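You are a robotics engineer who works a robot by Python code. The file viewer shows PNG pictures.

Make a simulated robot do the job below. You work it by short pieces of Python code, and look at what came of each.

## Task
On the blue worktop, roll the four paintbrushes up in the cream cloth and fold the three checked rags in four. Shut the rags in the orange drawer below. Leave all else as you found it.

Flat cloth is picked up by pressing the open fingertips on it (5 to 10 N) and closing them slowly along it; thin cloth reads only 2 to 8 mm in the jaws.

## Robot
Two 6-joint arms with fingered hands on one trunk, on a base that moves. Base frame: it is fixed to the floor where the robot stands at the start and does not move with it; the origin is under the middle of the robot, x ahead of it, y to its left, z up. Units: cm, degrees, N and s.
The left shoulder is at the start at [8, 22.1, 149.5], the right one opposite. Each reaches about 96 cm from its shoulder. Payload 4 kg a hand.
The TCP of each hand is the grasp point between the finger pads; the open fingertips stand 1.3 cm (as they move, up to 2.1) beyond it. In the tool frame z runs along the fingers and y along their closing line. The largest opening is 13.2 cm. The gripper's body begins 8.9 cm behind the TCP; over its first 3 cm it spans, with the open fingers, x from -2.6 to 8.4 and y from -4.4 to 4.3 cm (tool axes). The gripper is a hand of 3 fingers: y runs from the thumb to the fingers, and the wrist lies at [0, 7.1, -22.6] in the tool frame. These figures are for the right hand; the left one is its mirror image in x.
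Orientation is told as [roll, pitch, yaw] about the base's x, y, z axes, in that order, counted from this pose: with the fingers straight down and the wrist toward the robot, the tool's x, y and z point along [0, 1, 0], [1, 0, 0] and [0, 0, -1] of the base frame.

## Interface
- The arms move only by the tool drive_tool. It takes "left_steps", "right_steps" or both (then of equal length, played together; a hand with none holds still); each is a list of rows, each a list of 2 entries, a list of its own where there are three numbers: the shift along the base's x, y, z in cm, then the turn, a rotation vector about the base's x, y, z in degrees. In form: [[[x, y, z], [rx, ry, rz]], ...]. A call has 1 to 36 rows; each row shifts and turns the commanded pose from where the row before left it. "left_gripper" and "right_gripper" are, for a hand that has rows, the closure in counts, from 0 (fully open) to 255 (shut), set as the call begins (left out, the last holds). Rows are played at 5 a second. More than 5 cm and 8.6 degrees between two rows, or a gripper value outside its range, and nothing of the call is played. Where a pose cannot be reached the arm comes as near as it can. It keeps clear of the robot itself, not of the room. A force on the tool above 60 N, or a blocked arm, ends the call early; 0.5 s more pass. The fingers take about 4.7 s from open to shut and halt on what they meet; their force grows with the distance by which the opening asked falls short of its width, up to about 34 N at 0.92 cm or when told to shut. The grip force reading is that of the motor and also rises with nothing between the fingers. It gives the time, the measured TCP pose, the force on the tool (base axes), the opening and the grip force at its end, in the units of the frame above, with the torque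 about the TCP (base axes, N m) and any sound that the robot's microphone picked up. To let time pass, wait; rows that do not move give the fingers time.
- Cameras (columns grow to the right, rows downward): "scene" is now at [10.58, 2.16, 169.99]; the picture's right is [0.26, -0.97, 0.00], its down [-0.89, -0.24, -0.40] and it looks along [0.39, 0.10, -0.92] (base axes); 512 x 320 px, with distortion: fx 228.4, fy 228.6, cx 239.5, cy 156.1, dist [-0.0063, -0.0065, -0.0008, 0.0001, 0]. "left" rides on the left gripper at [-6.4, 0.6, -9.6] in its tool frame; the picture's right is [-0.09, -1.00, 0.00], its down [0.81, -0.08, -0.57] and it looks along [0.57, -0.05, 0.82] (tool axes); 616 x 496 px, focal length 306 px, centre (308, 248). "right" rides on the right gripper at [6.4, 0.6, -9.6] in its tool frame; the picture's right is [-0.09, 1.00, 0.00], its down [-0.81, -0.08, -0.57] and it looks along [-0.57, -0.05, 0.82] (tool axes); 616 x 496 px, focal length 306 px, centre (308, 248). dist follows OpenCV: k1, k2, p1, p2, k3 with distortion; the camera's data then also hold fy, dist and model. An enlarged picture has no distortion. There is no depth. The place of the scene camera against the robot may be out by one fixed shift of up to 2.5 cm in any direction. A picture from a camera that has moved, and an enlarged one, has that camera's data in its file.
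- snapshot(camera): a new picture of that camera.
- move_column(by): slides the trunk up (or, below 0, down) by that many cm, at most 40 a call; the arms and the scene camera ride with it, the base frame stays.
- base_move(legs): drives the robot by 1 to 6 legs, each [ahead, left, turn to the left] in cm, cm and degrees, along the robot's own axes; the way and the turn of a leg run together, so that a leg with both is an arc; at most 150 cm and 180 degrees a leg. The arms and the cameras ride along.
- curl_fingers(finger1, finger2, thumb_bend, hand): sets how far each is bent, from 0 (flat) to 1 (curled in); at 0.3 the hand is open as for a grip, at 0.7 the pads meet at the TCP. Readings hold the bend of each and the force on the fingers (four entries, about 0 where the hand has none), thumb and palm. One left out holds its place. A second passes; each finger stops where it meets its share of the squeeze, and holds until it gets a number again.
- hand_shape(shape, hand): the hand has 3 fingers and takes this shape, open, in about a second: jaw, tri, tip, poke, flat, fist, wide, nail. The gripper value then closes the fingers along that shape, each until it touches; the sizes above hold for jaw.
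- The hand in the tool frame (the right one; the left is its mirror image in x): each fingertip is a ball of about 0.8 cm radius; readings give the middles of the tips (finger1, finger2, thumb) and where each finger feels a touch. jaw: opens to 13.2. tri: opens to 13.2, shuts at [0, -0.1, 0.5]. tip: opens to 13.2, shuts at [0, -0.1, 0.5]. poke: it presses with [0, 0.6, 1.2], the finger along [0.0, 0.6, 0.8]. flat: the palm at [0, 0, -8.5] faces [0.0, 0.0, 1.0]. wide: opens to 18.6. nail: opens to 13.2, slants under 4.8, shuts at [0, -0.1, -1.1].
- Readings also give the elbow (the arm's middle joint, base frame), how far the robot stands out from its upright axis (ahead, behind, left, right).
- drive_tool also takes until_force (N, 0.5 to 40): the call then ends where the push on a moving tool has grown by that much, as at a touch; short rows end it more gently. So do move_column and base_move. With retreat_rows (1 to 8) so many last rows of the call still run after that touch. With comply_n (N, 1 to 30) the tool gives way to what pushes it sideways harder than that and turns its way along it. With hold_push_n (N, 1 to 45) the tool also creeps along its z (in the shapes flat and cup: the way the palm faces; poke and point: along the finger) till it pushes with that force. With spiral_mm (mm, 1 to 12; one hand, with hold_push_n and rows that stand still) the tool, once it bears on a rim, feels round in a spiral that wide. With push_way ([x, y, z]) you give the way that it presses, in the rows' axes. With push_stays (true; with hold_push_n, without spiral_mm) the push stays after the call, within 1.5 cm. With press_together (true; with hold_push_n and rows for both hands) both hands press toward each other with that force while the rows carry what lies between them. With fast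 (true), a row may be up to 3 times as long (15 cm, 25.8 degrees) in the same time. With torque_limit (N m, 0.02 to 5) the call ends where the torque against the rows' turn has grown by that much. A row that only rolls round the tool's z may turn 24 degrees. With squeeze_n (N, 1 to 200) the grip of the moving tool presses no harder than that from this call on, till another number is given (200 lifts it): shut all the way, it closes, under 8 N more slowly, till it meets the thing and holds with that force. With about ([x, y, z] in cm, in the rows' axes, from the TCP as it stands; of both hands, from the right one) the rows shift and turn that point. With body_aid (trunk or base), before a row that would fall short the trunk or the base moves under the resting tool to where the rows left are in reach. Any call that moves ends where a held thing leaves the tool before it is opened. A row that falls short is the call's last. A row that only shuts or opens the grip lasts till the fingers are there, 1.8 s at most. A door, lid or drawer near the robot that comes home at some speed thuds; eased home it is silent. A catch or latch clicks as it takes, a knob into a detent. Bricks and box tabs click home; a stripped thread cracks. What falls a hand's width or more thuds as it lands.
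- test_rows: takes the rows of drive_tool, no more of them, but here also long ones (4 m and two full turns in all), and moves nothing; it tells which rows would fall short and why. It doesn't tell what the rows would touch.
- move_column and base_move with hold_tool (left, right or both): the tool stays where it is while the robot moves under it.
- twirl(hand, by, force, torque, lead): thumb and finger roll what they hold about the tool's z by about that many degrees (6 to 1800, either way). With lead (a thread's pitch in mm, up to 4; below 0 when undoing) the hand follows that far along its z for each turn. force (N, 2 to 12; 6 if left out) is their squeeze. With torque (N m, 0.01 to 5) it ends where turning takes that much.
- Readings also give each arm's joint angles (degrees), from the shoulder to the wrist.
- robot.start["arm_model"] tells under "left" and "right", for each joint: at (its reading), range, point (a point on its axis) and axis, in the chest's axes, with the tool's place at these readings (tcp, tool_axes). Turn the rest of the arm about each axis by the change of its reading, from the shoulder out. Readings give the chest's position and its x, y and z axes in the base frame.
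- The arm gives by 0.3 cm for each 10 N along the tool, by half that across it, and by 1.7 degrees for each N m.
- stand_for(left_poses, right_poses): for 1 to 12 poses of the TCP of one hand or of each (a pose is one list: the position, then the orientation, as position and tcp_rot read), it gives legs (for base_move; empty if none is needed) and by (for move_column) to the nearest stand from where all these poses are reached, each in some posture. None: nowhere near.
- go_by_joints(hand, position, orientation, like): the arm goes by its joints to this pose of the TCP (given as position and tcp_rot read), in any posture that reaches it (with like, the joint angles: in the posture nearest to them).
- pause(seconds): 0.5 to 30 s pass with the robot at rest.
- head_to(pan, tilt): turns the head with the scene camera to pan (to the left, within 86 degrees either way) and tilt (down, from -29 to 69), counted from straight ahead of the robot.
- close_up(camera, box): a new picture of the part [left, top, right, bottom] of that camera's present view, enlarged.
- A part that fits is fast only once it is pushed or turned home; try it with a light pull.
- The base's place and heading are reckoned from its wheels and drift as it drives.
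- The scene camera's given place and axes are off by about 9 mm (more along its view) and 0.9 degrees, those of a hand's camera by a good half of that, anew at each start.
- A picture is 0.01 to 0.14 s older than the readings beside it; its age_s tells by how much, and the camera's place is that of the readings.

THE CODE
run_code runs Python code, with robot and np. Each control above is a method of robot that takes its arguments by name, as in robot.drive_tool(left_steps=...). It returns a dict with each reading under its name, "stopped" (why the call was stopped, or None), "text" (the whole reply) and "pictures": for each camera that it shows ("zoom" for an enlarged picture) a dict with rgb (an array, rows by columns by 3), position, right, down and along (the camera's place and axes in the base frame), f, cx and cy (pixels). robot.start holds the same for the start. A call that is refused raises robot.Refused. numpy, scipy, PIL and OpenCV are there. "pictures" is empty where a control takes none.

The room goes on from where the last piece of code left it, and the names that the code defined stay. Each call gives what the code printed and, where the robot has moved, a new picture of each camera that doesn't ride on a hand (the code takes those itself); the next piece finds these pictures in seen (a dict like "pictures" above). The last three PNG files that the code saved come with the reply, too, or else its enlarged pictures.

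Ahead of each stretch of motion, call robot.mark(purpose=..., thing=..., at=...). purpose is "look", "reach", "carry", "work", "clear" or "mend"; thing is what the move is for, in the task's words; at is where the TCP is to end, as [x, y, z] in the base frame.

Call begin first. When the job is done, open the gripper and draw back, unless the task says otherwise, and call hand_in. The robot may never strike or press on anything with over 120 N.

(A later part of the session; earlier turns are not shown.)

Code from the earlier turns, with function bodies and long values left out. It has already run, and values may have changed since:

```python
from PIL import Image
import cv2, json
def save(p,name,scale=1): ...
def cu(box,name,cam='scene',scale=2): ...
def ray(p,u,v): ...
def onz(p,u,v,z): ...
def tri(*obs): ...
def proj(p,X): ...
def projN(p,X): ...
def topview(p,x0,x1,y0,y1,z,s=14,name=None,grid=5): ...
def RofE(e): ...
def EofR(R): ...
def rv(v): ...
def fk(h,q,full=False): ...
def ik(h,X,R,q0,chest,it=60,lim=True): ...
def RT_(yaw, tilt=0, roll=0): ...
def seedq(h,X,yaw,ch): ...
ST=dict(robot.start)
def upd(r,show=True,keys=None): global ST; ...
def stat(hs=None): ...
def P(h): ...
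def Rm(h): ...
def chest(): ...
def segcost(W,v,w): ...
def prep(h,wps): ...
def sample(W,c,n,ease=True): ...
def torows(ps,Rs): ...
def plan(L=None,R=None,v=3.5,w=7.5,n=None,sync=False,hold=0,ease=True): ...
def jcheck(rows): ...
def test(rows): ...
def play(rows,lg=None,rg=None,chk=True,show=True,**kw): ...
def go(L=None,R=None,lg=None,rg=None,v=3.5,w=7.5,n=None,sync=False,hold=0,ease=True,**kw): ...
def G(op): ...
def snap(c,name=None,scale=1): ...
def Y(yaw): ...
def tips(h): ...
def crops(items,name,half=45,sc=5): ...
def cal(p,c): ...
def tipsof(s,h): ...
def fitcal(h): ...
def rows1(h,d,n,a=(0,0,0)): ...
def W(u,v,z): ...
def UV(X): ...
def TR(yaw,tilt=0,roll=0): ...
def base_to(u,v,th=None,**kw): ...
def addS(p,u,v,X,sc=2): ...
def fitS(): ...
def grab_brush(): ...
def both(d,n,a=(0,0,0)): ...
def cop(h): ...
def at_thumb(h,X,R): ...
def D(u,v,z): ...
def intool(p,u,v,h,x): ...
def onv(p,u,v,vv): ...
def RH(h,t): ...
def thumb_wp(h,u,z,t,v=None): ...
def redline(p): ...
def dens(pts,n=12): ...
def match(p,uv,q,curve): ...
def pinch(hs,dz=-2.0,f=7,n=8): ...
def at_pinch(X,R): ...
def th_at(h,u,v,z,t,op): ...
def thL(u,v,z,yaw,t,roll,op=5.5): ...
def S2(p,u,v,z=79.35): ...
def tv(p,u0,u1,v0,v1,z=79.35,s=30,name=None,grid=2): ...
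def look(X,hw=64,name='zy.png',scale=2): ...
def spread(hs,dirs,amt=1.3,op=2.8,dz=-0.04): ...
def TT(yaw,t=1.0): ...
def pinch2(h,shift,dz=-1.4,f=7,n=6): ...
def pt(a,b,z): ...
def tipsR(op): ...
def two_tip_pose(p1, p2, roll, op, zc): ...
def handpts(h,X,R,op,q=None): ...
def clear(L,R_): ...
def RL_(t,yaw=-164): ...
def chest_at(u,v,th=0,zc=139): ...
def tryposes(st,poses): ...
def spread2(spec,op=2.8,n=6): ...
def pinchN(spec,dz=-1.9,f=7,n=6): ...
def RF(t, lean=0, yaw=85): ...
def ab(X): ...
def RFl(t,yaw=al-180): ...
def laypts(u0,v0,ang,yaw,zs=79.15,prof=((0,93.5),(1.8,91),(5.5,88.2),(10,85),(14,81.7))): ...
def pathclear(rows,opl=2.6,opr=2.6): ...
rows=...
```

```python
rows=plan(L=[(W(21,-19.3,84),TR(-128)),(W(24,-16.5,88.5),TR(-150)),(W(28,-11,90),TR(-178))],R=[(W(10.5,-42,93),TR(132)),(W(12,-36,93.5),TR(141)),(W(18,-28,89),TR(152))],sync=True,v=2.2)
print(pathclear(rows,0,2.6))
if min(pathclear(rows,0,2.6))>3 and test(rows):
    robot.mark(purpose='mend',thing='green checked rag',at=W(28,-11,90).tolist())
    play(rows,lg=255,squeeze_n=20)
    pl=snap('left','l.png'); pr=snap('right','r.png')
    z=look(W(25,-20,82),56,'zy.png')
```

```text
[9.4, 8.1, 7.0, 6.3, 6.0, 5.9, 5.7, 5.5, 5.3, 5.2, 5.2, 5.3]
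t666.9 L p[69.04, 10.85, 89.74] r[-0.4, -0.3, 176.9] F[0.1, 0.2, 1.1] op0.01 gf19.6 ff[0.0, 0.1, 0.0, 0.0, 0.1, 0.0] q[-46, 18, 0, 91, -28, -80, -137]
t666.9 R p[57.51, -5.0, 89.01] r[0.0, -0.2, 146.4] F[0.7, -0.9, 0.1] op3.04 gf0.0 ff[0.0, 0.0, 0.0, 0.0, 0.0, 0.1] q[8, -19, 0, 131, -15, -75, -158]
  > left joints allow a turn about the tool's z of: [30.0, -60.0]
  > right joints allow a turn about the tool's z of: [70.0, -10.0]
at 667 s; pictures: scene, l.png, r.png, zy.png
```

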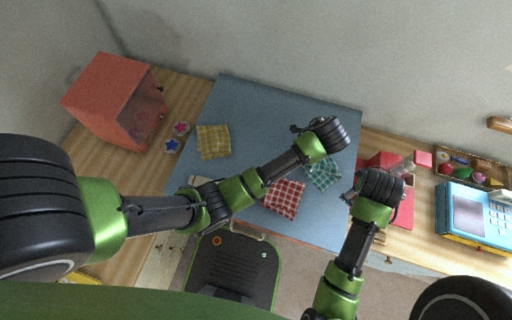

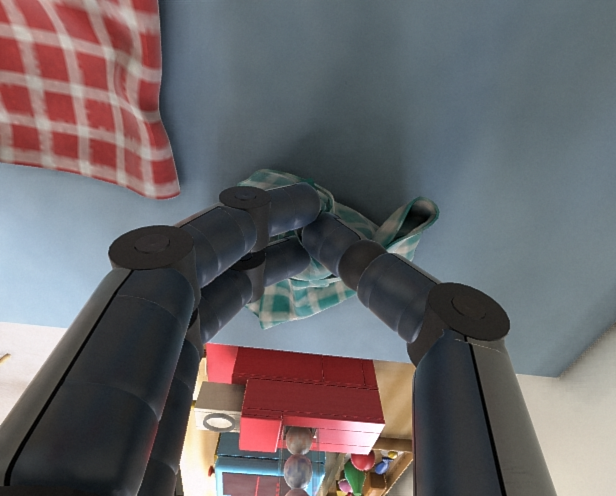

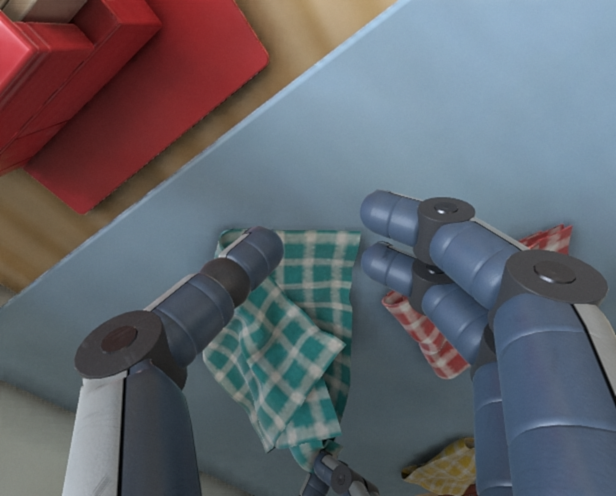

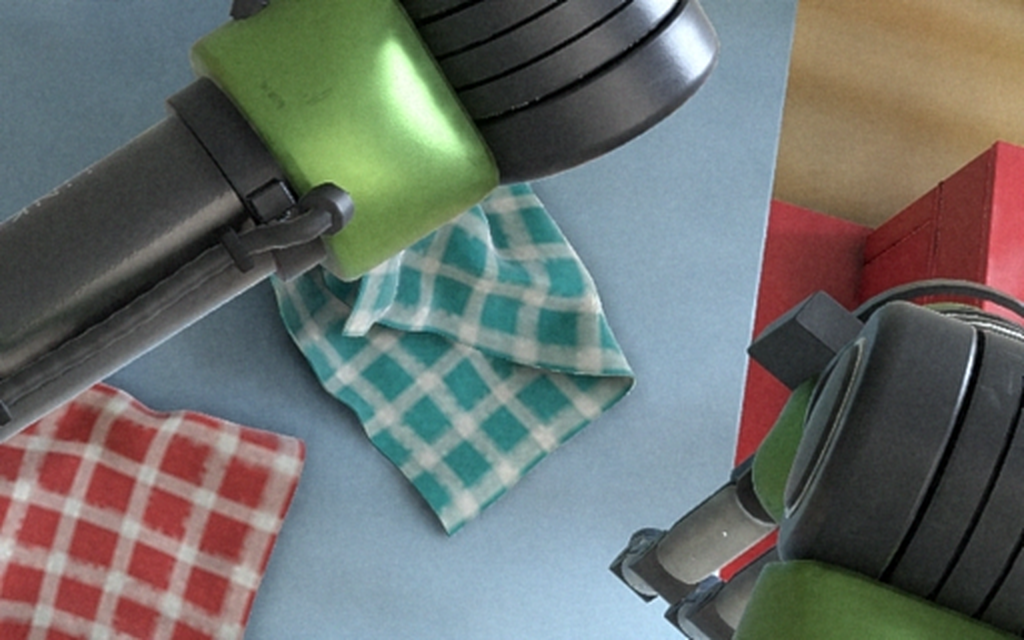

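```python
a=tv(cal(z,'scene'),14,36,-32,-10,z=79.3,s=28); b=tv(cal(pr,'right'),14,36,-32,-10,z=79.3,s=28)
Image.fromarray(np.hstack([a,b])).save('tv.png')
zz=cu([180,200,400,496],'a.png','right',1.5)
print(UV(onz(cal(pr,'right'),361,232,79.25)),UV(onz(cal(z,'scene'),450/2,535/2,79.25)))
```

```text
[ 18.22 -21.55  79.25] [ 18.05 -21.84  79.25]
at 667 s; pictures: tv.png, a.png
```

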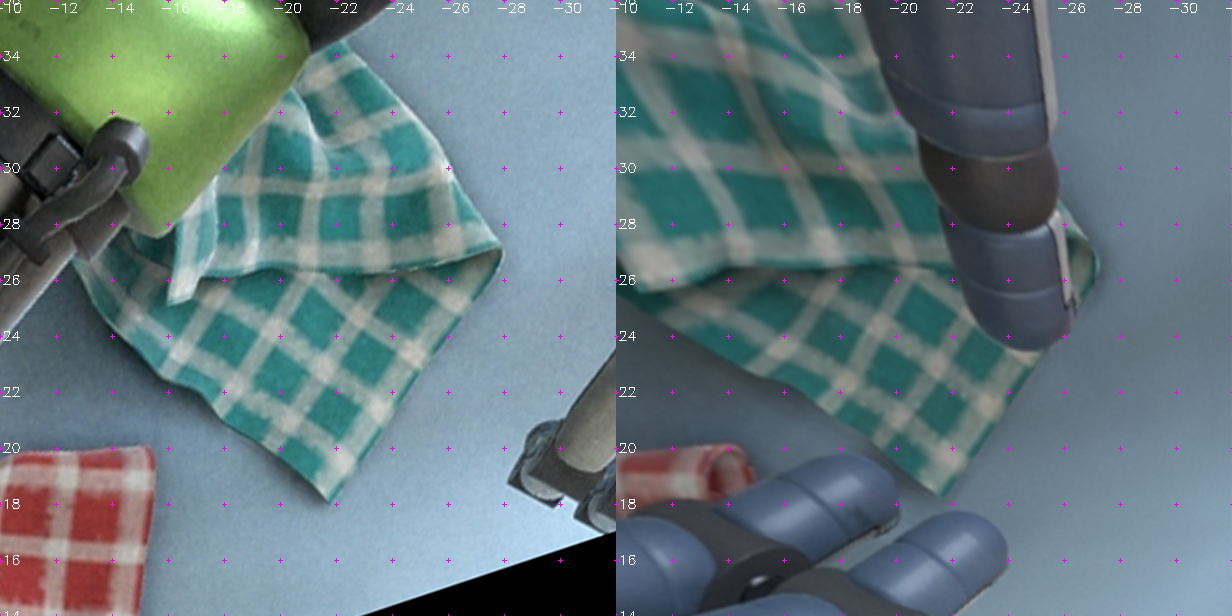

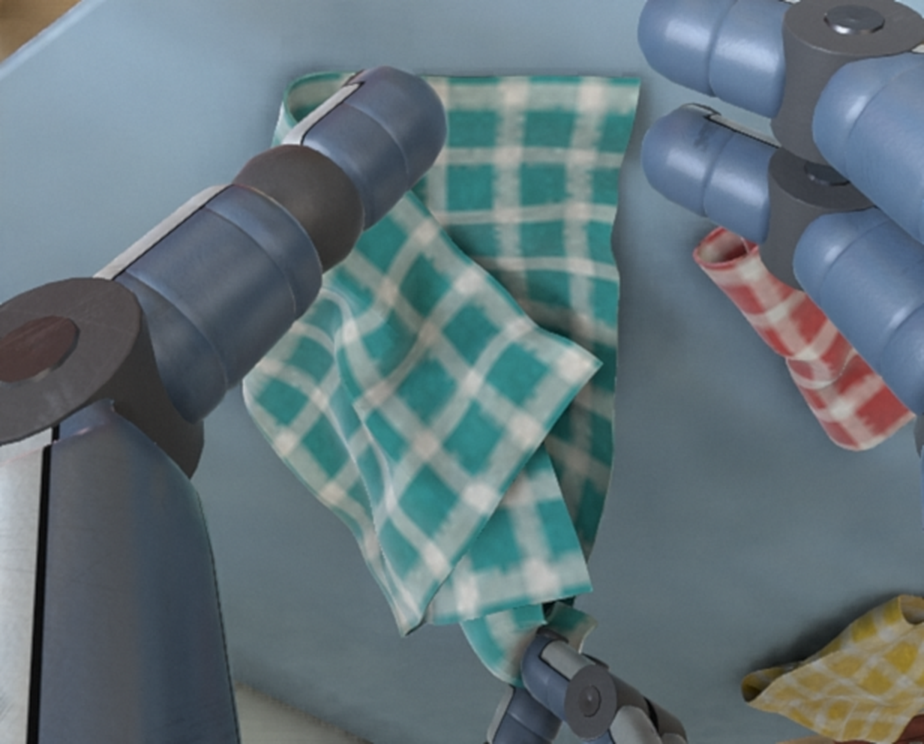

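```python
rows=plan(L=[(W(28.3,-10.3,91.2),TR(-182)),(W(28.5,-9.8,92),TR(-185))],R=[(W(20.5,-23.5,85.5),TR(158)),(W(21.6,-21.5,82.6),TT(160,1))],sync=True,v=2.5)
print(pathclear(rows,0,2.6))
if test(rows):
    robot.mark(purpose='reach',thing='green checked rag',at=W(21.6,-21.5,80.5).tolist())
    play(rows,rg=G(2.7))
    pr=snap('right','r.png')
    im=tv(cal(pr,'right'),14,28,-28,-12,z=79.3,s=50,grid=1)
    for t in tips('right'):
        q=UV(t); cv2.circle(im,(int((-12-q[1])*50),int((28-q[0])*50)),40,(255,0,0),2); print(q)
    Image.fromarray(im).save('tv.png')
```

```text
[4.5, 3.7, 3.3, 3.2, 3.6, 4.0]
t668.5 L p[69.74, 12.08, 92.05] r[0.1, 0.1, 169.1] F[0.1, -0.2, 0.6] op0.01 gf20.2 ff[0.0, 0.0, 0.0, 0.0, 0.1, 0.0] q[-43, 18, 0, 96, -22, -80, -148]
t668.5 R p[61.7, 1.08, 82.64] r[0.1, -1.1, 154.5] F[0.5, -0.7, 0.0] op2.84 gf0.2 ff[0.1, 0.0, 0.0, 0.1, 0.0, 0.1] q[-4, -15, 0, 117, -18, -68, -152]
  > left joints allow a turn about the tool's z of: [20.0, -70.0]
  > right joints allow a turn about the tool's z of: [70.0, -10.0]
[ 19.09 -21.84  82.12]
[ 19.98 -19.63  82.16]
[ 23.67 -22.23  82.17]
at 669 s; pictures: scene, r.png, tv.png
```

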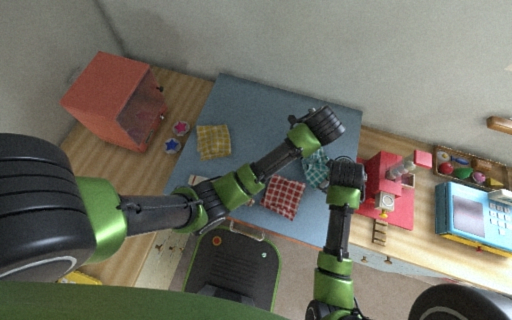

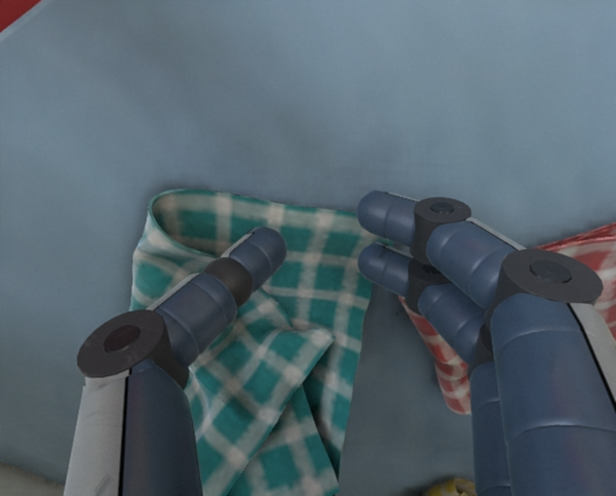

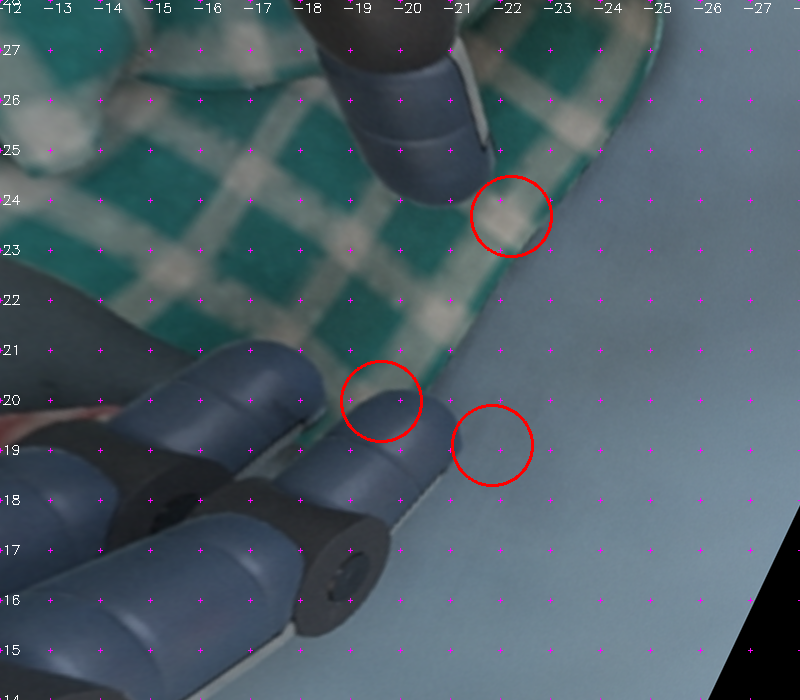

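```python
rows=plan(R=[(W(21.55,-19.1,81.9),TT(160,1))],v=1.5)
r2={'right':rows['right']+rows1('right',[0,0,-1.6],2)['right']}
if test(r2):
    play(rows)
    pr=snap('right')
    im=tv(cal(pr,'right'),14,28,-28,-12,z=79.3,s=50,grid=1)
    for t in tips('right'):
        q=UV(t); cv2.circle(im,(int((-12-q[1])*50),int((28-q[0])*50)),40,(255,0,0),2); print(q)
    Image.fromarray(im).save('tv.png')
    pinch2('right',D(0,0,0),dz=-1.8)
    pr=snap('right','r.png')
```

```text
t669.4 R p[61.94, 3.44, 81.87] r[-0.2, -0.8, 154.5] F[0.5, -1.0, -0.6] op2.84 gf0.0 ff[0.0, 0.1, 0.1, 0.0, 0.0, 0.0] q[-8, -15, 0, 116, -20, -67, -147]
  > right joints allow a turn about the tool's z of: [50.0, -20.0]
[ 19.1  -19.47  81.34]
[ 19.99 -17.26  81.38]
[ 23.69 -19.86  81.41]
STOPPED: stopped in row 5 (right hand): the force on the tool changed by as much as was asked; the commanded pose now lies on the row's line, as far along as the tool got
  > right joints allow a turn about the tool's z of: [50.0, -20.0]
  > stopped in row 5 (right hand): the force on the tool changed by as much as was asked; the commanded pose now lies on the row's line, as far along as the tool got
  > right joints allow a turn about the tool's z of: [50.0, -20.0]
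cop (array([ 0.13, -1.29,  6.8 ]), array([-0.11,  1.13])) [array([ 19.13, -19.49,  79.94]), array([ 19.95, -17.18,  80.02]), array([ 23.73, -19.86,  80.05])]
t675.9 R p[62.02, 3.43, 80.59] r[-0.4, -0.6, 154.6] F[0.7, -1.5, 6.7] op0.0 gf6.9 ff[0.1, 0.1, 0.0, 0.0, 0.0, 0.0] q[-8, -15, 0, 114, -21, -65, -146]
  > right joints allow a turn about the tool's z of: [50.0, -20.0]
at 676 s; pictures: scene, tv.png, r.png
```

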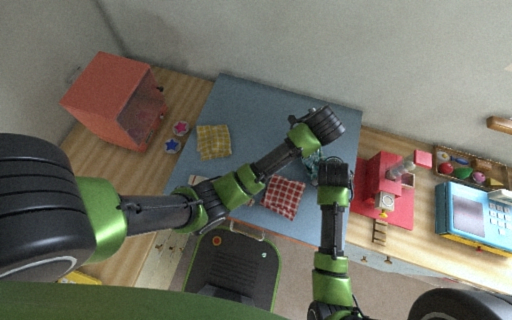

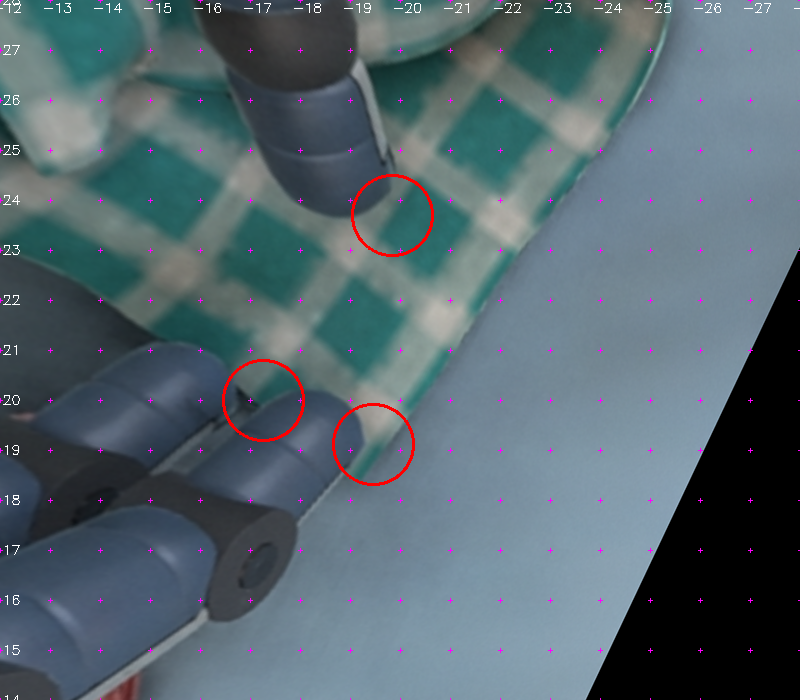

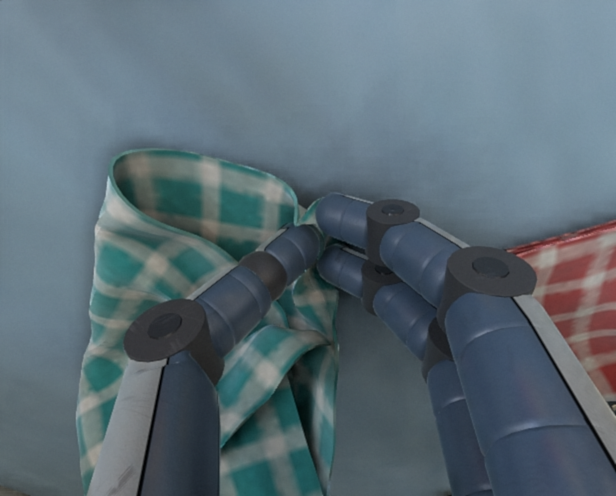

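```python
rows=plan(L=[(W(29,-7.5,93),TR(-185)),(W(29,-3,95.5),TR(-186)),(W(28.5,4,102),TR(-186)),(W(28,6.5,107),TR(-185))],
          R=[(W(22.3,-18.8,83),TR(162)),(W(25,-17,89),TR(168)),(W(28,-13.5,100),TR(176)),(W(28,-12,107),TR(177))],sync=True,v=2.5,hold=2)
print(pathclear(rows,0,0)); jcheck(rows)
if test(rows):
    robot.mark(purpose='mend',thing='green checked rag',at=W(28,-12,107).tolist())
    play(rows,lg=255,rg=255,squeeze_n=20)
    pl=snap('left','l.png'); pr=snap('right','r.png')
    z=look(W(28,-3,93),72,'zy.png')
```

```text
[4.0, 4.3, 4.3, 4.2, 4.3, 4.6, 5.1, 5.6, 6.2, 6.8, 7.2, 7.5, 7.7, 7.7, 7.7, 7.7]
  jc left 16 min [ -42.   14.    0.   97.  -21. -104. -170.] max [ -25.   18.    0.  124.  -11.  -80. -149.] minabsJ6 80.0 err 0.0
  jc right 16 min [ -15.  -14.    0.  114.  -21. -107. -168.] max [  -8.   15.    0.  131.  -13.  -66. -147.] minabsJ6 66.0 err 0.0
t679.8 L p[70.87, 28.34, 106.99] r[-0.1, 0.0, 169.2] F[0.4, -0.6, 0.8] op0.01 gf19.9 ff[0.1, 0.0, 0.1, 0.0, 0.1, 0.0] q[-25, 18, 0, 125, -11, -104, -170]
t679.8 R p[68.98, 9.91, 106.64] r[0.3, -0.2, 171.4] F[0.8, -0.3, -0.5] op0.0 gf19.6 ff[0.1, 0.0, 0.1, 0.0, 0.1, 0.0] q[-15, 14, 0, 131, -14, -106, -168]
  > left joints allow a turn about the tool's z of: [0.0, -40.0]
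  > right joints allow a turn about the tool's z of: [30.0, 0.0]
at 681 s; pictures: scene, l.png, r.png, zy.png
```

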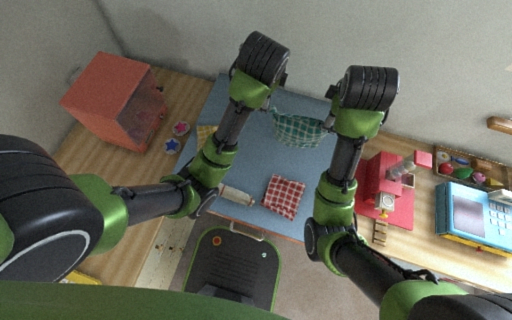

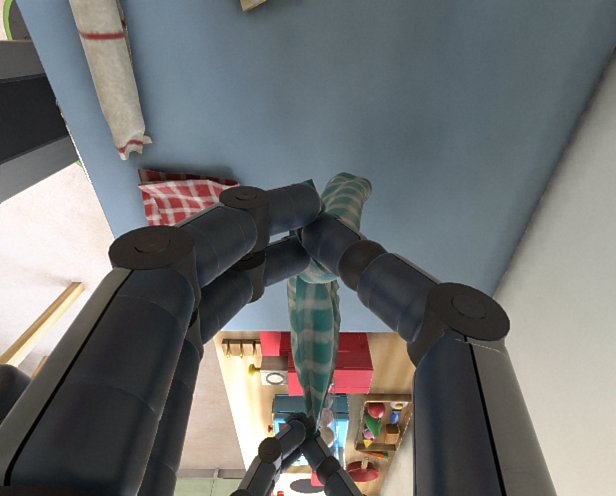

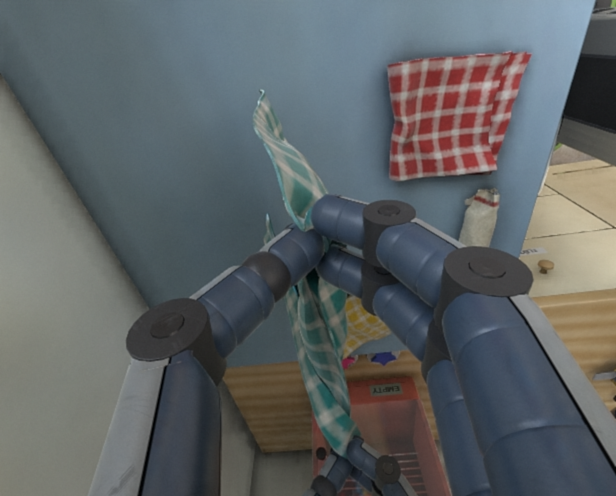

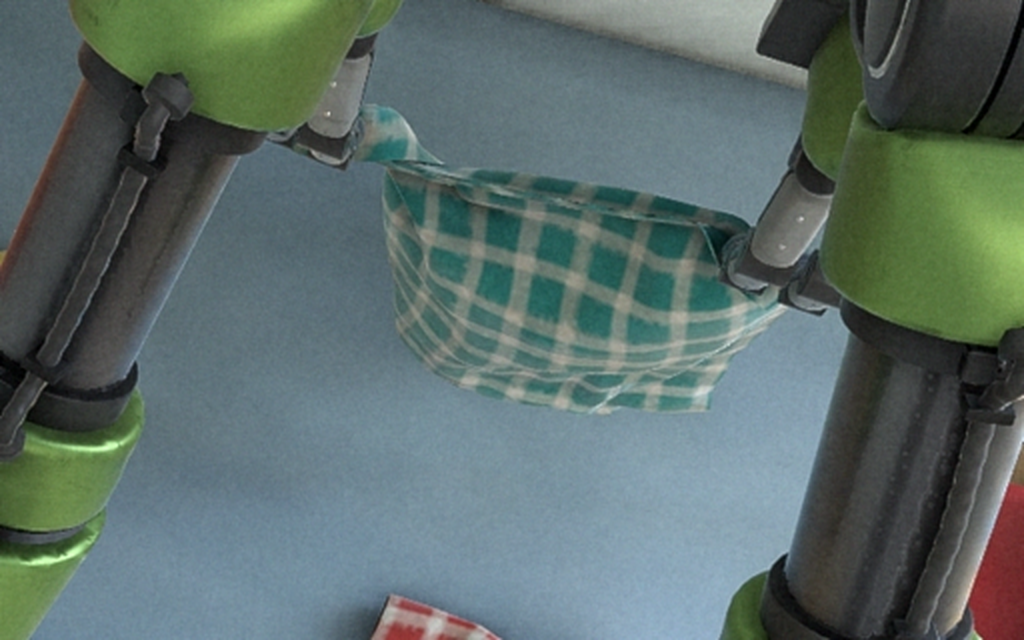

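```python
rows=plan(L=[(W(26,7.6,106.5),TR(-184))],R=[(W(26,-12.9,106.5),TR(176))],sync=True,v=1.0,hold=2)
if test(rows):
    play(rows)
    pl=snap('left','l.png'); pr=snap('right','r.png')
    z=look(W(26,-3,93),56,'zy.png')
```

```text
t682.2 L p[68.88, 29.39, 106.44] r[0.1, 0.0, 170.7] F[0.6, -3.2, 1.4] op0.01 gf20.1 ff[0.1, 0.0, 0.0, 0.0, 0.0, 0.0] q[-25, 15, 0, 129, -12, -105, -169]
t682.2 R p[66.96, 9.26, 106.48] r[0.0, 0.3, 170.5] F[1.1, 2.5, -0.4] op0.0 gf19.5 ff[0.0, 0.0, 0.0, 0.0, 0.0, 0.1] q[-15, 11, 0, 135, -14, -107, -168]
  > left joints allow a turn about the tool's z of: [0.0, -40.0]
  > right joints allow a turn about the tool's z of: [30.0, 0.0]
at 683 s; pictures: scene, l.png, r.png, zy.png
```

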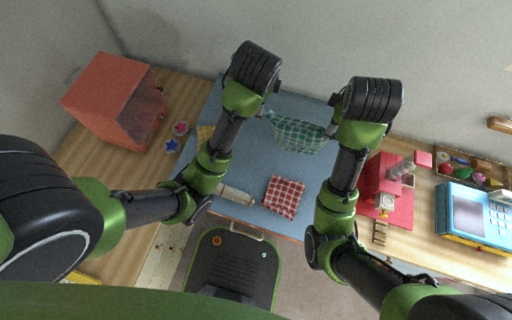

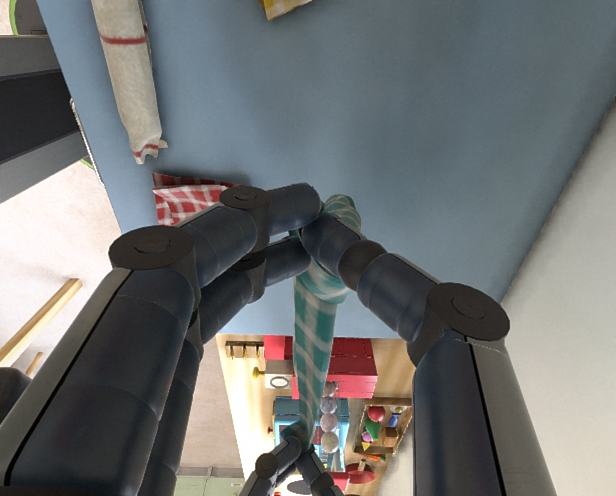

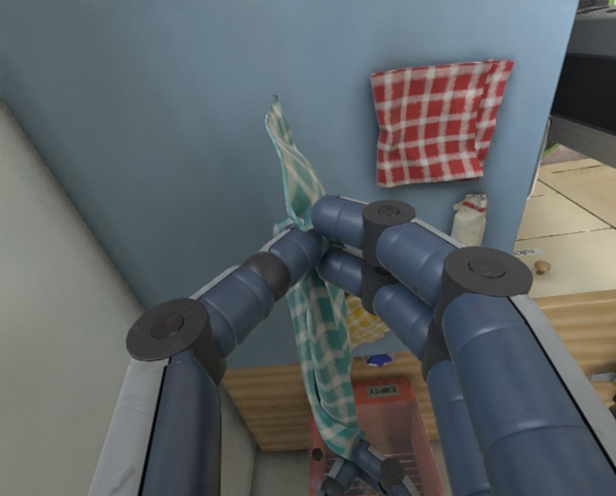

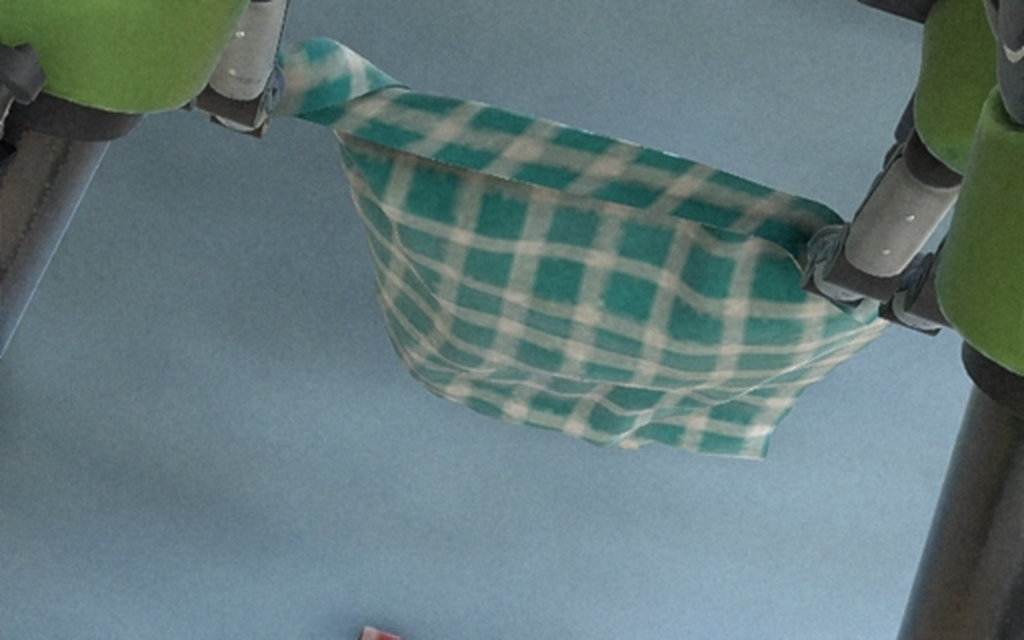

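```python
z1=cu([250,170,400,340],'a.png','left',1.5)
z2=cu([240,190,400,496],'b.png','right',1.5)
z3=look(W(26,4,96),28,'c.png')
```

```text
at 683 s; pictures: a.png, b.png, c.png
```

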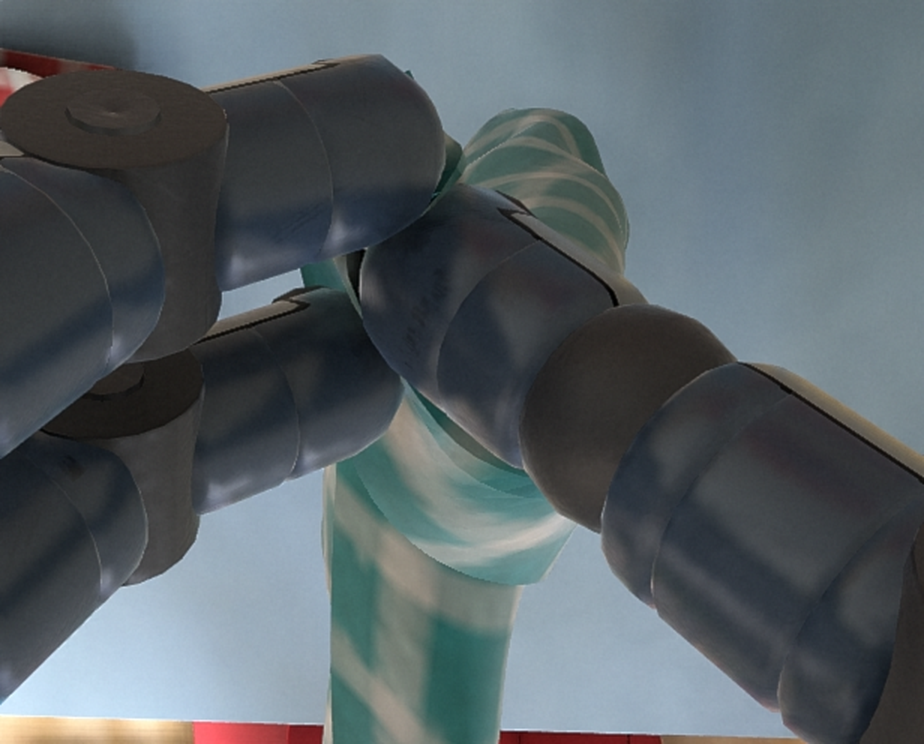

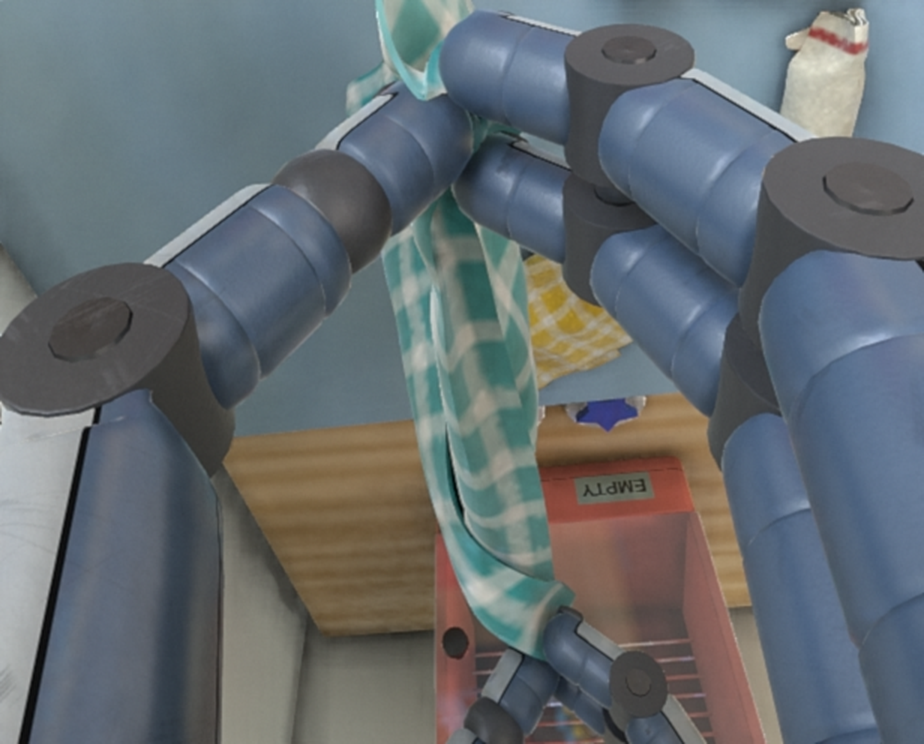

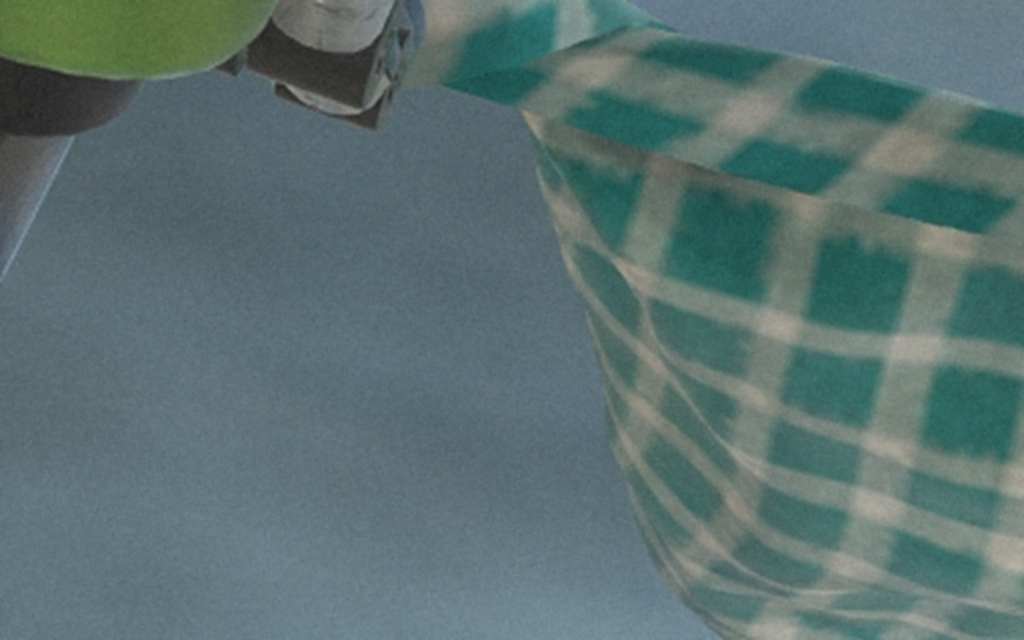

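```python
R0=Rm('left'); axw=R0@np.array([0,-7.1,22.6]); axw/=np.linalg.norm(axw); axw=-axw
print(axw)
Ls=[(W(26,7.0-0.5*k/4,106.5),rv(axw*35*k)@R0) for k in range(1,5)]
Rs=[(W(26,-12.6,106.5),TR(176))]*4
rows=plan(L=Ls,R=Rs,sync=True,v=1.0,w=8,hold=2)
print(pathclear(rows,0,0)); jcheck(rows)
if test(rows):
    robot.mark(purpose='mend',thing='green checked rag',at=W(26,6.5,106.5).tolist())
    play(rows)
    pl=snap('left','l.png'); pr=snap('right','r.png')
    z=look(W(26,-3,93),56,'zy.png')
```

```text
[-0.3   0.05  0.95]
[9.1, 8.9, 8.8, 8.6, 8.5, 8.5, 8.4, 8.4, 8.4, 8.4, 8.3, 8.3, 8.3, 8.3, 8.2, 8.2, 8.2, 8.1, 8.1, 8.1, 8.1, 8.1]
  jc left 22 min [ -26.   15.    0.  128.  -35. -146. -166.] max [ -25.   16.    0.  128.  -13. -105.  -38.] minabsJ6 105.0 err 0.0
  jc right 22 min [ -15.   11.    0.  134.  -15. -107. -167.] max [ -15.   11.    0.  134.  -15. -107. -167.] minabsJ6 107.0 err 0.0
TEST: left hand would fall short: row 9, 10, 11, 12, 13, 14, 15, 16, 17, 18, 19 (row 9: joint 5 at its end (1 is at the shoulder); short by 0.1 cm and 6.0 degrees; no clear posture reaches the last pose from here; it does with the base -14.1 cm ahead and 14.1 to the left and the trunk moved by 15.0; it does with the tool turned by [-5.0, -29.0, 7.0] degrees about the base axes; with body_aid the robot looks for a place from which the rows are in reach)
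left fingertips at the last pose, as now bent (base frame): [[68.3, 27.5, 106.1], [70.1, 29.1, 106.5], [68.5, 29.2, 105.9]]
right fingertips at the last pose, as now bent (base frame): [[66.4, 8.3, 106.0], [66.8, 10.6, 105.9], [67.8, 9.2, 106.1]]
at 683 s; pictures: scene
```

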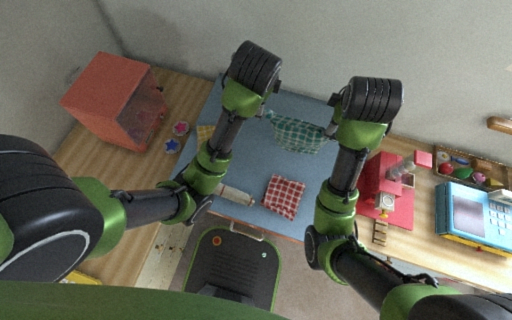

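```python
m=robot.start['arm_model']['left']; 
A=np.array(m['tool_axes']); j7=m['joints'][6] if 'joints' in m else None
print(m.keys())
print(j7, A)
q0=np.array(ST['left_joint angles'])
def lean(yaw,fw,side=0): return rv(D(0,-1,0)*fw)@rv(D(1,0,0)*side)@TR(yaw)
for u,zz in ((26,106.5),(26,104),(36,93),(46,82)):
  for yaw in (-150,-120,-90,-60,-30):
    out=[]
    for fw in (0,15,30,45):
        q,e=ik('left',W(u,6.5,zz),lean(yaw,fw),q0+[0,0,0,0,0,0,yaw+184],chest(),lim=False); out.append((fw,int(q[3]),int(q[5])))
    print(u,zz,yaw,out)
```

```text
dict_keys(['at', 'range', 'point', 'axis', 'slides', 'tcp', 'tool_axes'])
None [[ 0.  1.  0.]
 [ 1. -0.  0.]
 [ 0.  0. -1.]]
26 106.5 -150 [(0, 122, -112), (15, 130, -99), (30, 134, -85), (45, 134, -71)]
26 106.5 -120 [(0, 116, -124), (15, 124, -115), (30, 129, -104), (45, 131, -93)]
26 106.5 -90 [(0, 108, -139), (15, 118, -132), (30, 125, -122), (45, 129, -112)]
26 106.5 -60 [(0, 103, -155), (15, 114, -149), (30, 123, -140), (45, 129, -128)]
26 106.5 -30 [(0, 100, -169), (15, 112, -162), (30, 122, -152), (45, 130, -138)]
26 104 -150 [(0, 121, -109), (15, 128, -96), (30, 132, -82), (45, 131, -70)]
26 104 -120 [(0, 114, -122), (15, 123, -112), (30, 127, -101), (45, 128, -91)]
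26 104 -90 [(0, 107, -137), (15, 117, -130), (30, 124, -120), (45, 127, -110)]
26 104 -60 [(0, 101, -153), (15, 113, -146), (30, 121, -137), (45, 127, -125)]
26 104 -30 [(0, 98, -166), (15, 111, -159), (30, 121, -148), (45, 128, -134)]
36 93 -150 [(0, 94, -87), (15, 102, -75), (30, 106, -63), (45, 104, -53)]
36 93 -120 [(0, 87, -102), (15, 96, -93), (30, 101, -84), (45, 102, -75)]
36 93 -90 [(0, 77, -118), (15, 90, -111), (30, 97, -102), (45, 101, -93)]
36 93 -60 [(0, 69, -132), (15, 84, -126), (30, 95, -117), (45, 101, -105)]
36 93 -30 [(0, 64, -141), (15, 81, -135), (30, 94, -125), (45, 102, -112)]
46 82 -150 [(0, 52, -62), (15, 65, -54), (30, 69, -45), (45, 67, -42)]
46 82 -120 [(0, 36, -75), (15, 56, -72), (30, 64, -66), (45, 64, -61)]
46 82 -90 [(0, 8, -83), (15, 44, -87), (30, 58, -82), (45, 63, -74)]
46 82 -60 [(0, 8, -97), (15, 28, -95), (30, 53, -93), (45, 63, -84)]
46 82 -30 [(0, 11, -104), (15, 14, -95), (30, 52, -98), (45, 65, -88)]
at 683 s; pictures: none, as the robot has not moved
```

```python
for zz in (80.5,82,84): print(UV(onz(cal(pr,'right'),274,228,zz)),UV(onz(cal(pr,'right'),275,96,zz)))
for u,zz in ((46,105),(44,104),(36,95),(28,87),(23,82)):
  for yaw in (-120,-90,-70,-50):
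    out=[]
    for fw,sd in ((0,0),(15,0),(30,0),(45,0),(55,0),(45,-20),(45,20)):
        q,e=ik('left',W(u,6.5,zz),lean(yaw,fw,sd),q0+[0,0,0,0,0,0,yaw+184],chest(),lim=False); out.append((int(q[3]),int(q[5]))+(('x',) if e>.3 else ()))
    print(u,zz,yaw,out)
print(np.round(UV(W(0,0,0)+lean(-90,45,20)[:,2]),2))
tryposes((-22.1,-.8,3,139),[('right',(46,-13,105),176),('right',(23,-13,82),176)])
```

```text
[33.71  1.27 80.5 ] [ 29.94 -14.52  80.5 ]
[33.37  0.39 82.  ] [ 29.75 -14.74  82.  ]
[32.91 -0.79 84.  ] [ 29.5  -15.02  84.  ]
46 105 -120 [(71, -104), (85, -97), (95, -87), (99, -76), (100, -70), (107, -65), (84, -88)]
46 105 -90 [(59, -118), (76, -113), (88, -105), (96, -96), (98, -88), (104, -86), (79, -105)]
46 105 -70 [(49, -127), (70, -123), (85, -116), (94, -106), (98, -99), (102, -99), (78, -115)]
46 105 -50 [(40, -133), (66, -132), (82, -125), (93, -115), (98, -106), (100, -109), (78, -121)]
44 104 -120 [(76, -106), (89, -98), (98, -88), (102, -77), (102, -70), (110, -65), (87, -89)]
44 104 -90 [(65, -120), (81, -115), (92, -106), (99, -96), (101, -89), (107, -87), (82, -106)]
44 104 -70 [(57, -129), (76, -125), (89, -117), (97, -107), (100, -99), (105, -99), (81, -116)]
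44 104 -50 [(50, -137), (71, -134), (86, -126), (96, -116), (101, -107), (103, -109), (82, -122)]
36 95 -120 [(89, -104), (98, -96), (104, -85), (105, -76), (103, -72), (112, -57), (89, -93)]
36 95 -90 [(79, -120), (92, -113), (100, -104), (103, -94), (103, -88), (112, -79), (87, -109)]
36 95 -70 [(74, -130), (88, -124), (98, -115), (103, -104), (104, -96), (111, -91), (87, -116)]
36 95 -50 [(69, -138), (85, -132), (96, -123), (103, -111), (106, -102), (110, -101), (89, -121)]
28 87 -120 [(95, -101), (102, -93), (105, -84), (103, -78), (99, -77), (110, -52), (87, -98)]
28 87 -90 [(88, -118), (97, -111), (102, -102), (103, -94), (101, -89), (112, -72), (87, -112)]
28 87 -70 [(83, -128), (94, -121), (101, -111), (104, -101), (103, -94), (112, -82), (88, -117)]
28 87 -50 [(80, -136), (93, -128), (101, -118), (105, -105), (106, -96), (112, -90), (91, -119)]
23 82 -120 [(96, -99), (102, -91), (103, -84), (99, -82), (93, -83), (106, -52), (83, -103)]
23 82 -90 [(90, -116), (98, -108), (101, -100), (100, -94), (97, -91), (109, -68), (84, -113)]
23 82 -70 [(86, -126), (96, -118), (101, -108), (102, -99), (100, -93), (110, -76), (86, -117)]
23 82 -50 [(83, -133), (94, -124), (101, -113), (104, -101), (103, -93), (111, -83), (89, -117)]
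[ 0.66  0.34 -0.66]
   r (46, -13, 105) 176 [  -8.   33.    0.   94.  -10.  -89. -168.] 0.0
   r (23, -13, 82) 176 [ -16.  -11.    0.  113.  -16.  -65. -155.] 0.0
at 683 s; pictures: none, as the robot has not moved
```

```python
for u,zz in ((46,105),(36,95),(28,87),(23,82.5)):
  for yaw in (-100,-90,-80,-70):
    out=[]
    for fw,sd in ((0,-20),(0,-35),(0,-50),(10,-35),(20,-35)):
        q,e=ik('left',W(u,6.5,zz),lean(yaw,fw,sd),q0+[0,0,0,0,0,0,yaw+184],chest(),lim=False); out.append((int(q[4]),int(q[5]))+(('x',) if e>.3 else ()))
    print(u,zz,yaw,out)
```

```text
46 105 -100 [(-22, -114), (-5, -112), (10, -108), (-6, -106), (-8, -99)]
46 105 -90 [(-22, -118), (-5, -117), (10, -113), (-6, -112), (-8, -105)]
46 105 -80 [(-20, -123), (-4, -121), (12, -117), (-5, -117), (-6, -110)]
46 105 -70 [(-18, -127), (-1, -125), (14, -121), (-3, -121), (-4, -115)]
36 95 -100 [(-22, -113), (-5, -110), (10, -105), (-7, -102), (-9, -92)]
36 95 -90 [(-22, -118), (-5, -115), (10, -110), (-6, -108), (-8, -99)]
36 95 -80 [(-20, -123), (-4, -120), (11, -115), (-5, -113), (-6, -105)]
36 95 -70 [(-17, -128), (-1, -125), (14, -120), (-3, -118), (-4, -110)]
28 87 -100 [(-21, -107), (-5, -102), (10, -96), (-7, -93), (-10, -82)]
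28 87 -90 [(-20, -113), (-5, -108), (10, -102), (-6, -99), (-9, -89)]
28 87 -80 [(-18, -119), (-3, -114), (11, -108), (-5, -105), (-7, -95)]
28 87 -70 [(-15, -123), (-1, -119), (13, -113), (-2, -111), (-4, -101)]
23 82.5 -100 [(-21, -103), (-5, -96), (10, -90), (-8, -86), (-11, -74)]
23 82.5 -90 [(-19, -109), (-4, -102), (10, -97), (-7, -93), (-9, -81)]
23 82.5 -80 [(-17, -114), (-3, -108), (11, -103), (-5, -99), (-7, -88)]
23 82.5 -70 [(-14, -119), (0, -114), (12, -108), (-2, -105), (-4, -94)]
at 683 s; pictures: none, as the robot has not moved
```

```python
Ls=[(W(31,7.0,106.3),lean(-160,3,-8)),(W(37,6.8,106),lean(-135,8,-18)),(W(42,6.8,105.6),lean(-112,12,-28)),(W(45,6.8,105.3),lean(-90,13,-35))]
Rs=[(W(31,-12.7,106.3),TR(176)),(W(37,-12.7,106),TR(176)),(W(42,-12.7,105.6),TR(176)),(W(45,-12.7,105.3),TR(176))]
rows=plan(L=Ls,R=Rs,sync=True,v=2.0,w=7.5,hold=2)
print(pathclear(rows,0,0)); jcheck(rows)
if test(rows):
    robot.mark(purpose='mend',thing='green checked rag',at=W(45,6.8,105.3).tolist())
    play(rows)
    pl=snap('left','l.png'); pr=snap('right','r.png')
    z=look(W(45,-3,93),56,'zy.png')
```

```text
[9.2, 9.1, 9.1, 9.0, 9.1, 9.5, 9.8, 10.1, 10.7, 11.4, 12.1, 12.9, 13.5, 14.2, 14.8, 14.9, 14.9, 14.9]
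  jc left 18 min [ -25.   15.    0.   88.  -21. -112. -167.] max [ -11.   36.    0.  128.   -7. -102.  -85.] minabsJ6 102.0 err 0.0
  jc right 18 min [ -15.   12.    0.   97.  -14. -107. -168.] max [  -8.   32.    0.  134.  -10.  -90. -168.] minabsJ6 90.0 err 0.0
t687.4 L p[87.79, 27.01, 105.29] r[15.5, -34.0, -104.5] F[-0.4, -1.3, 1.2] op0.01 gf19.9 ff[0.1, 0.0, 0.0, 0.0, 0.1, 0.0] q[-11, 36, 0, 89, -7, -113, -85]
t687.4 R p[85.93, 7.51, 105.28] r[0.0, -0.2, 170.6] F[0.5, 0.7, -0.6] op0.0 gf20.0 ff[0.0, 0.0, 0.0, 0.0, 0.1, 0.0] q[-8, 32, 0, 98, -10, -91, -168]
  > left joints allow a turn about the tool's z of: [90.0, 0.0]
  > right joints allow a turn about the tool's z of: [70.0, 0.0]
at 688 s; pictures: scene, l.png, r.png, zy.png
```

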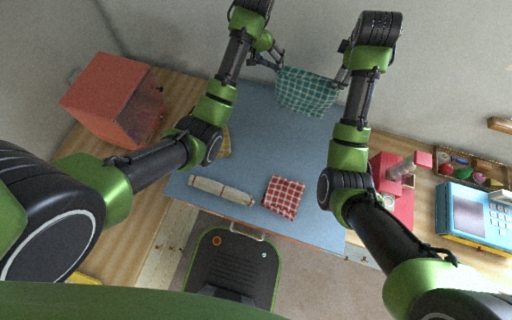

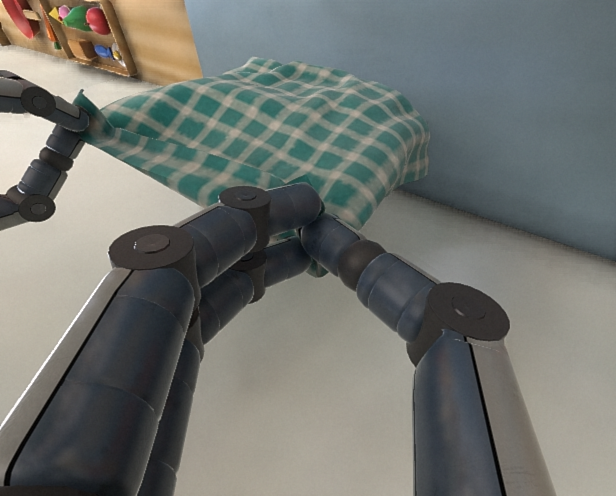

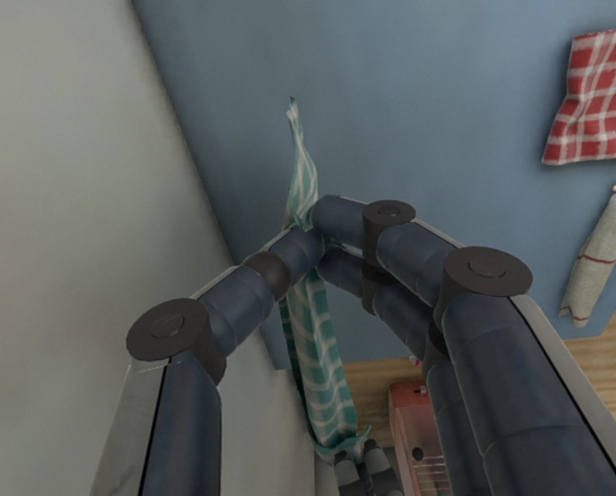

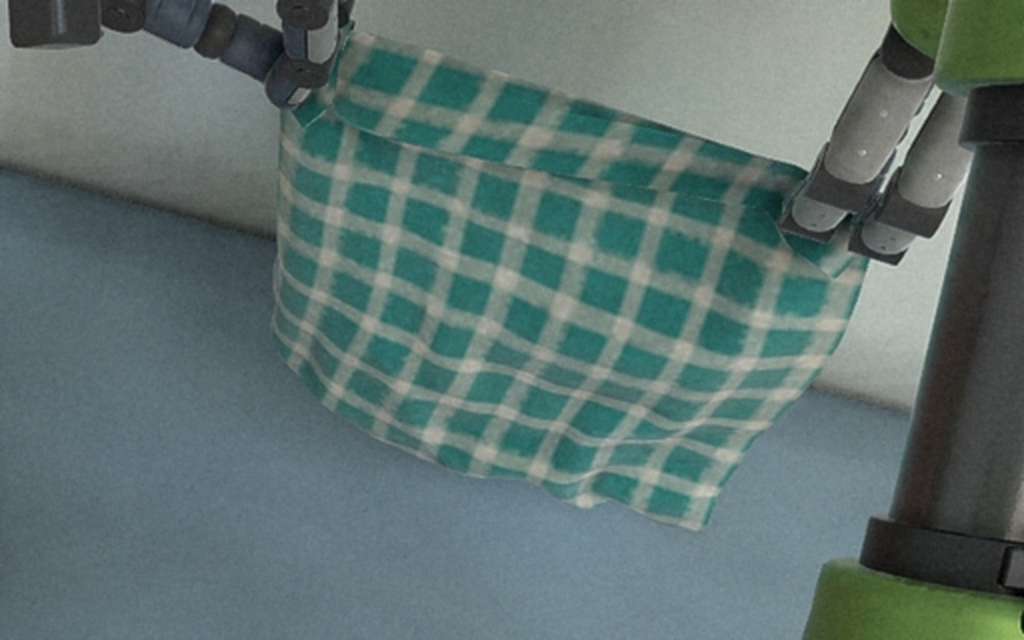

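```python
prof=[(45,-.5,102,13,-35),(43.5,-2,99.3,13,-35),(40,-2.7,96,12,-35),(34.5,-2.7,91.5,10,-33),(28,-2.7,86,8,-28),(23,-2.7,82.0,6,-22)]
Ls=[(W(u,6.9+dv,z_),lean(-90,fw,sd)) for u,dv,z_,fw,sd in prof]
Rs=[(W(u,-12.7+dv,z_),TR(176)) for u,dv,z_,fw,sd in prof]
rows=plan(L=Ls,R=Rs,sync=True,v=1.6,hold=1)
print(pathclear(rows,0,0)); jcheck(rows)
if test(rows):
    robot.mark(purpose='work',thing='green checked rag',at=W(23,4.2,82).tolist())
    play(rows)
    pl=snap('left','l.png'); pr=snap('right','r.png')
    z=look(W(35,-5,80),64,'zy.png')
```

```text
[14.9, 14.9, 14.9, 15.0, 14.9, 14.9, 15.0, 15.0, 14.9, 14.9, 14.9, 14.8, 14.7, 14.4, 14.1, 13.7, 13.4, 13.1, 12.8, 12.2, 11.7, 11.2, 10.7, 10.5, 10.5]
  jc left 25 min [ -27.    1.    0.   86.  -19. -111.  -85.] max [ -11.   36.    0.  101.   -7. -103.  -70.] minabsJ6 103.0 err 0.0
  jc right 25 min [ -12.  -13.    0.   96.  -13.  -90. -169.] max [  -6.   31.    0.  114.   -9.  -64. -159.] minabsJ6 64.0 err 0.0
t693.3 L p[65.58, 26.5, 81.98] r[6.7, -21.7, -98.1] F[0.9, -2.1, 2.1] op0.01 gf20.1 ff[0.1, 0.1, 0.1, 0.0, 0.0, 0.0] q[-27, 1, 0, 102, -20, -104, -70]
t693.3 R p[63.69, 6.95, 82.05] r[0.0, -0.2, 170.1] F[1.2, 1.1, -0.2] op0.0 gf19.7 ff[0.0, 0.0, 0.0, 0.1, 0.0, 0.0] q[-11, -13, 0, 114, -13, -64, -160]
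  > left joints allow a turn about the tool's z of: [100.0, -20.0]
  > right joints allow a turn about the tool's z of: [90.0, -10.0]
at 693 s; pictures: scene, l.png, r.png, zy.png
```

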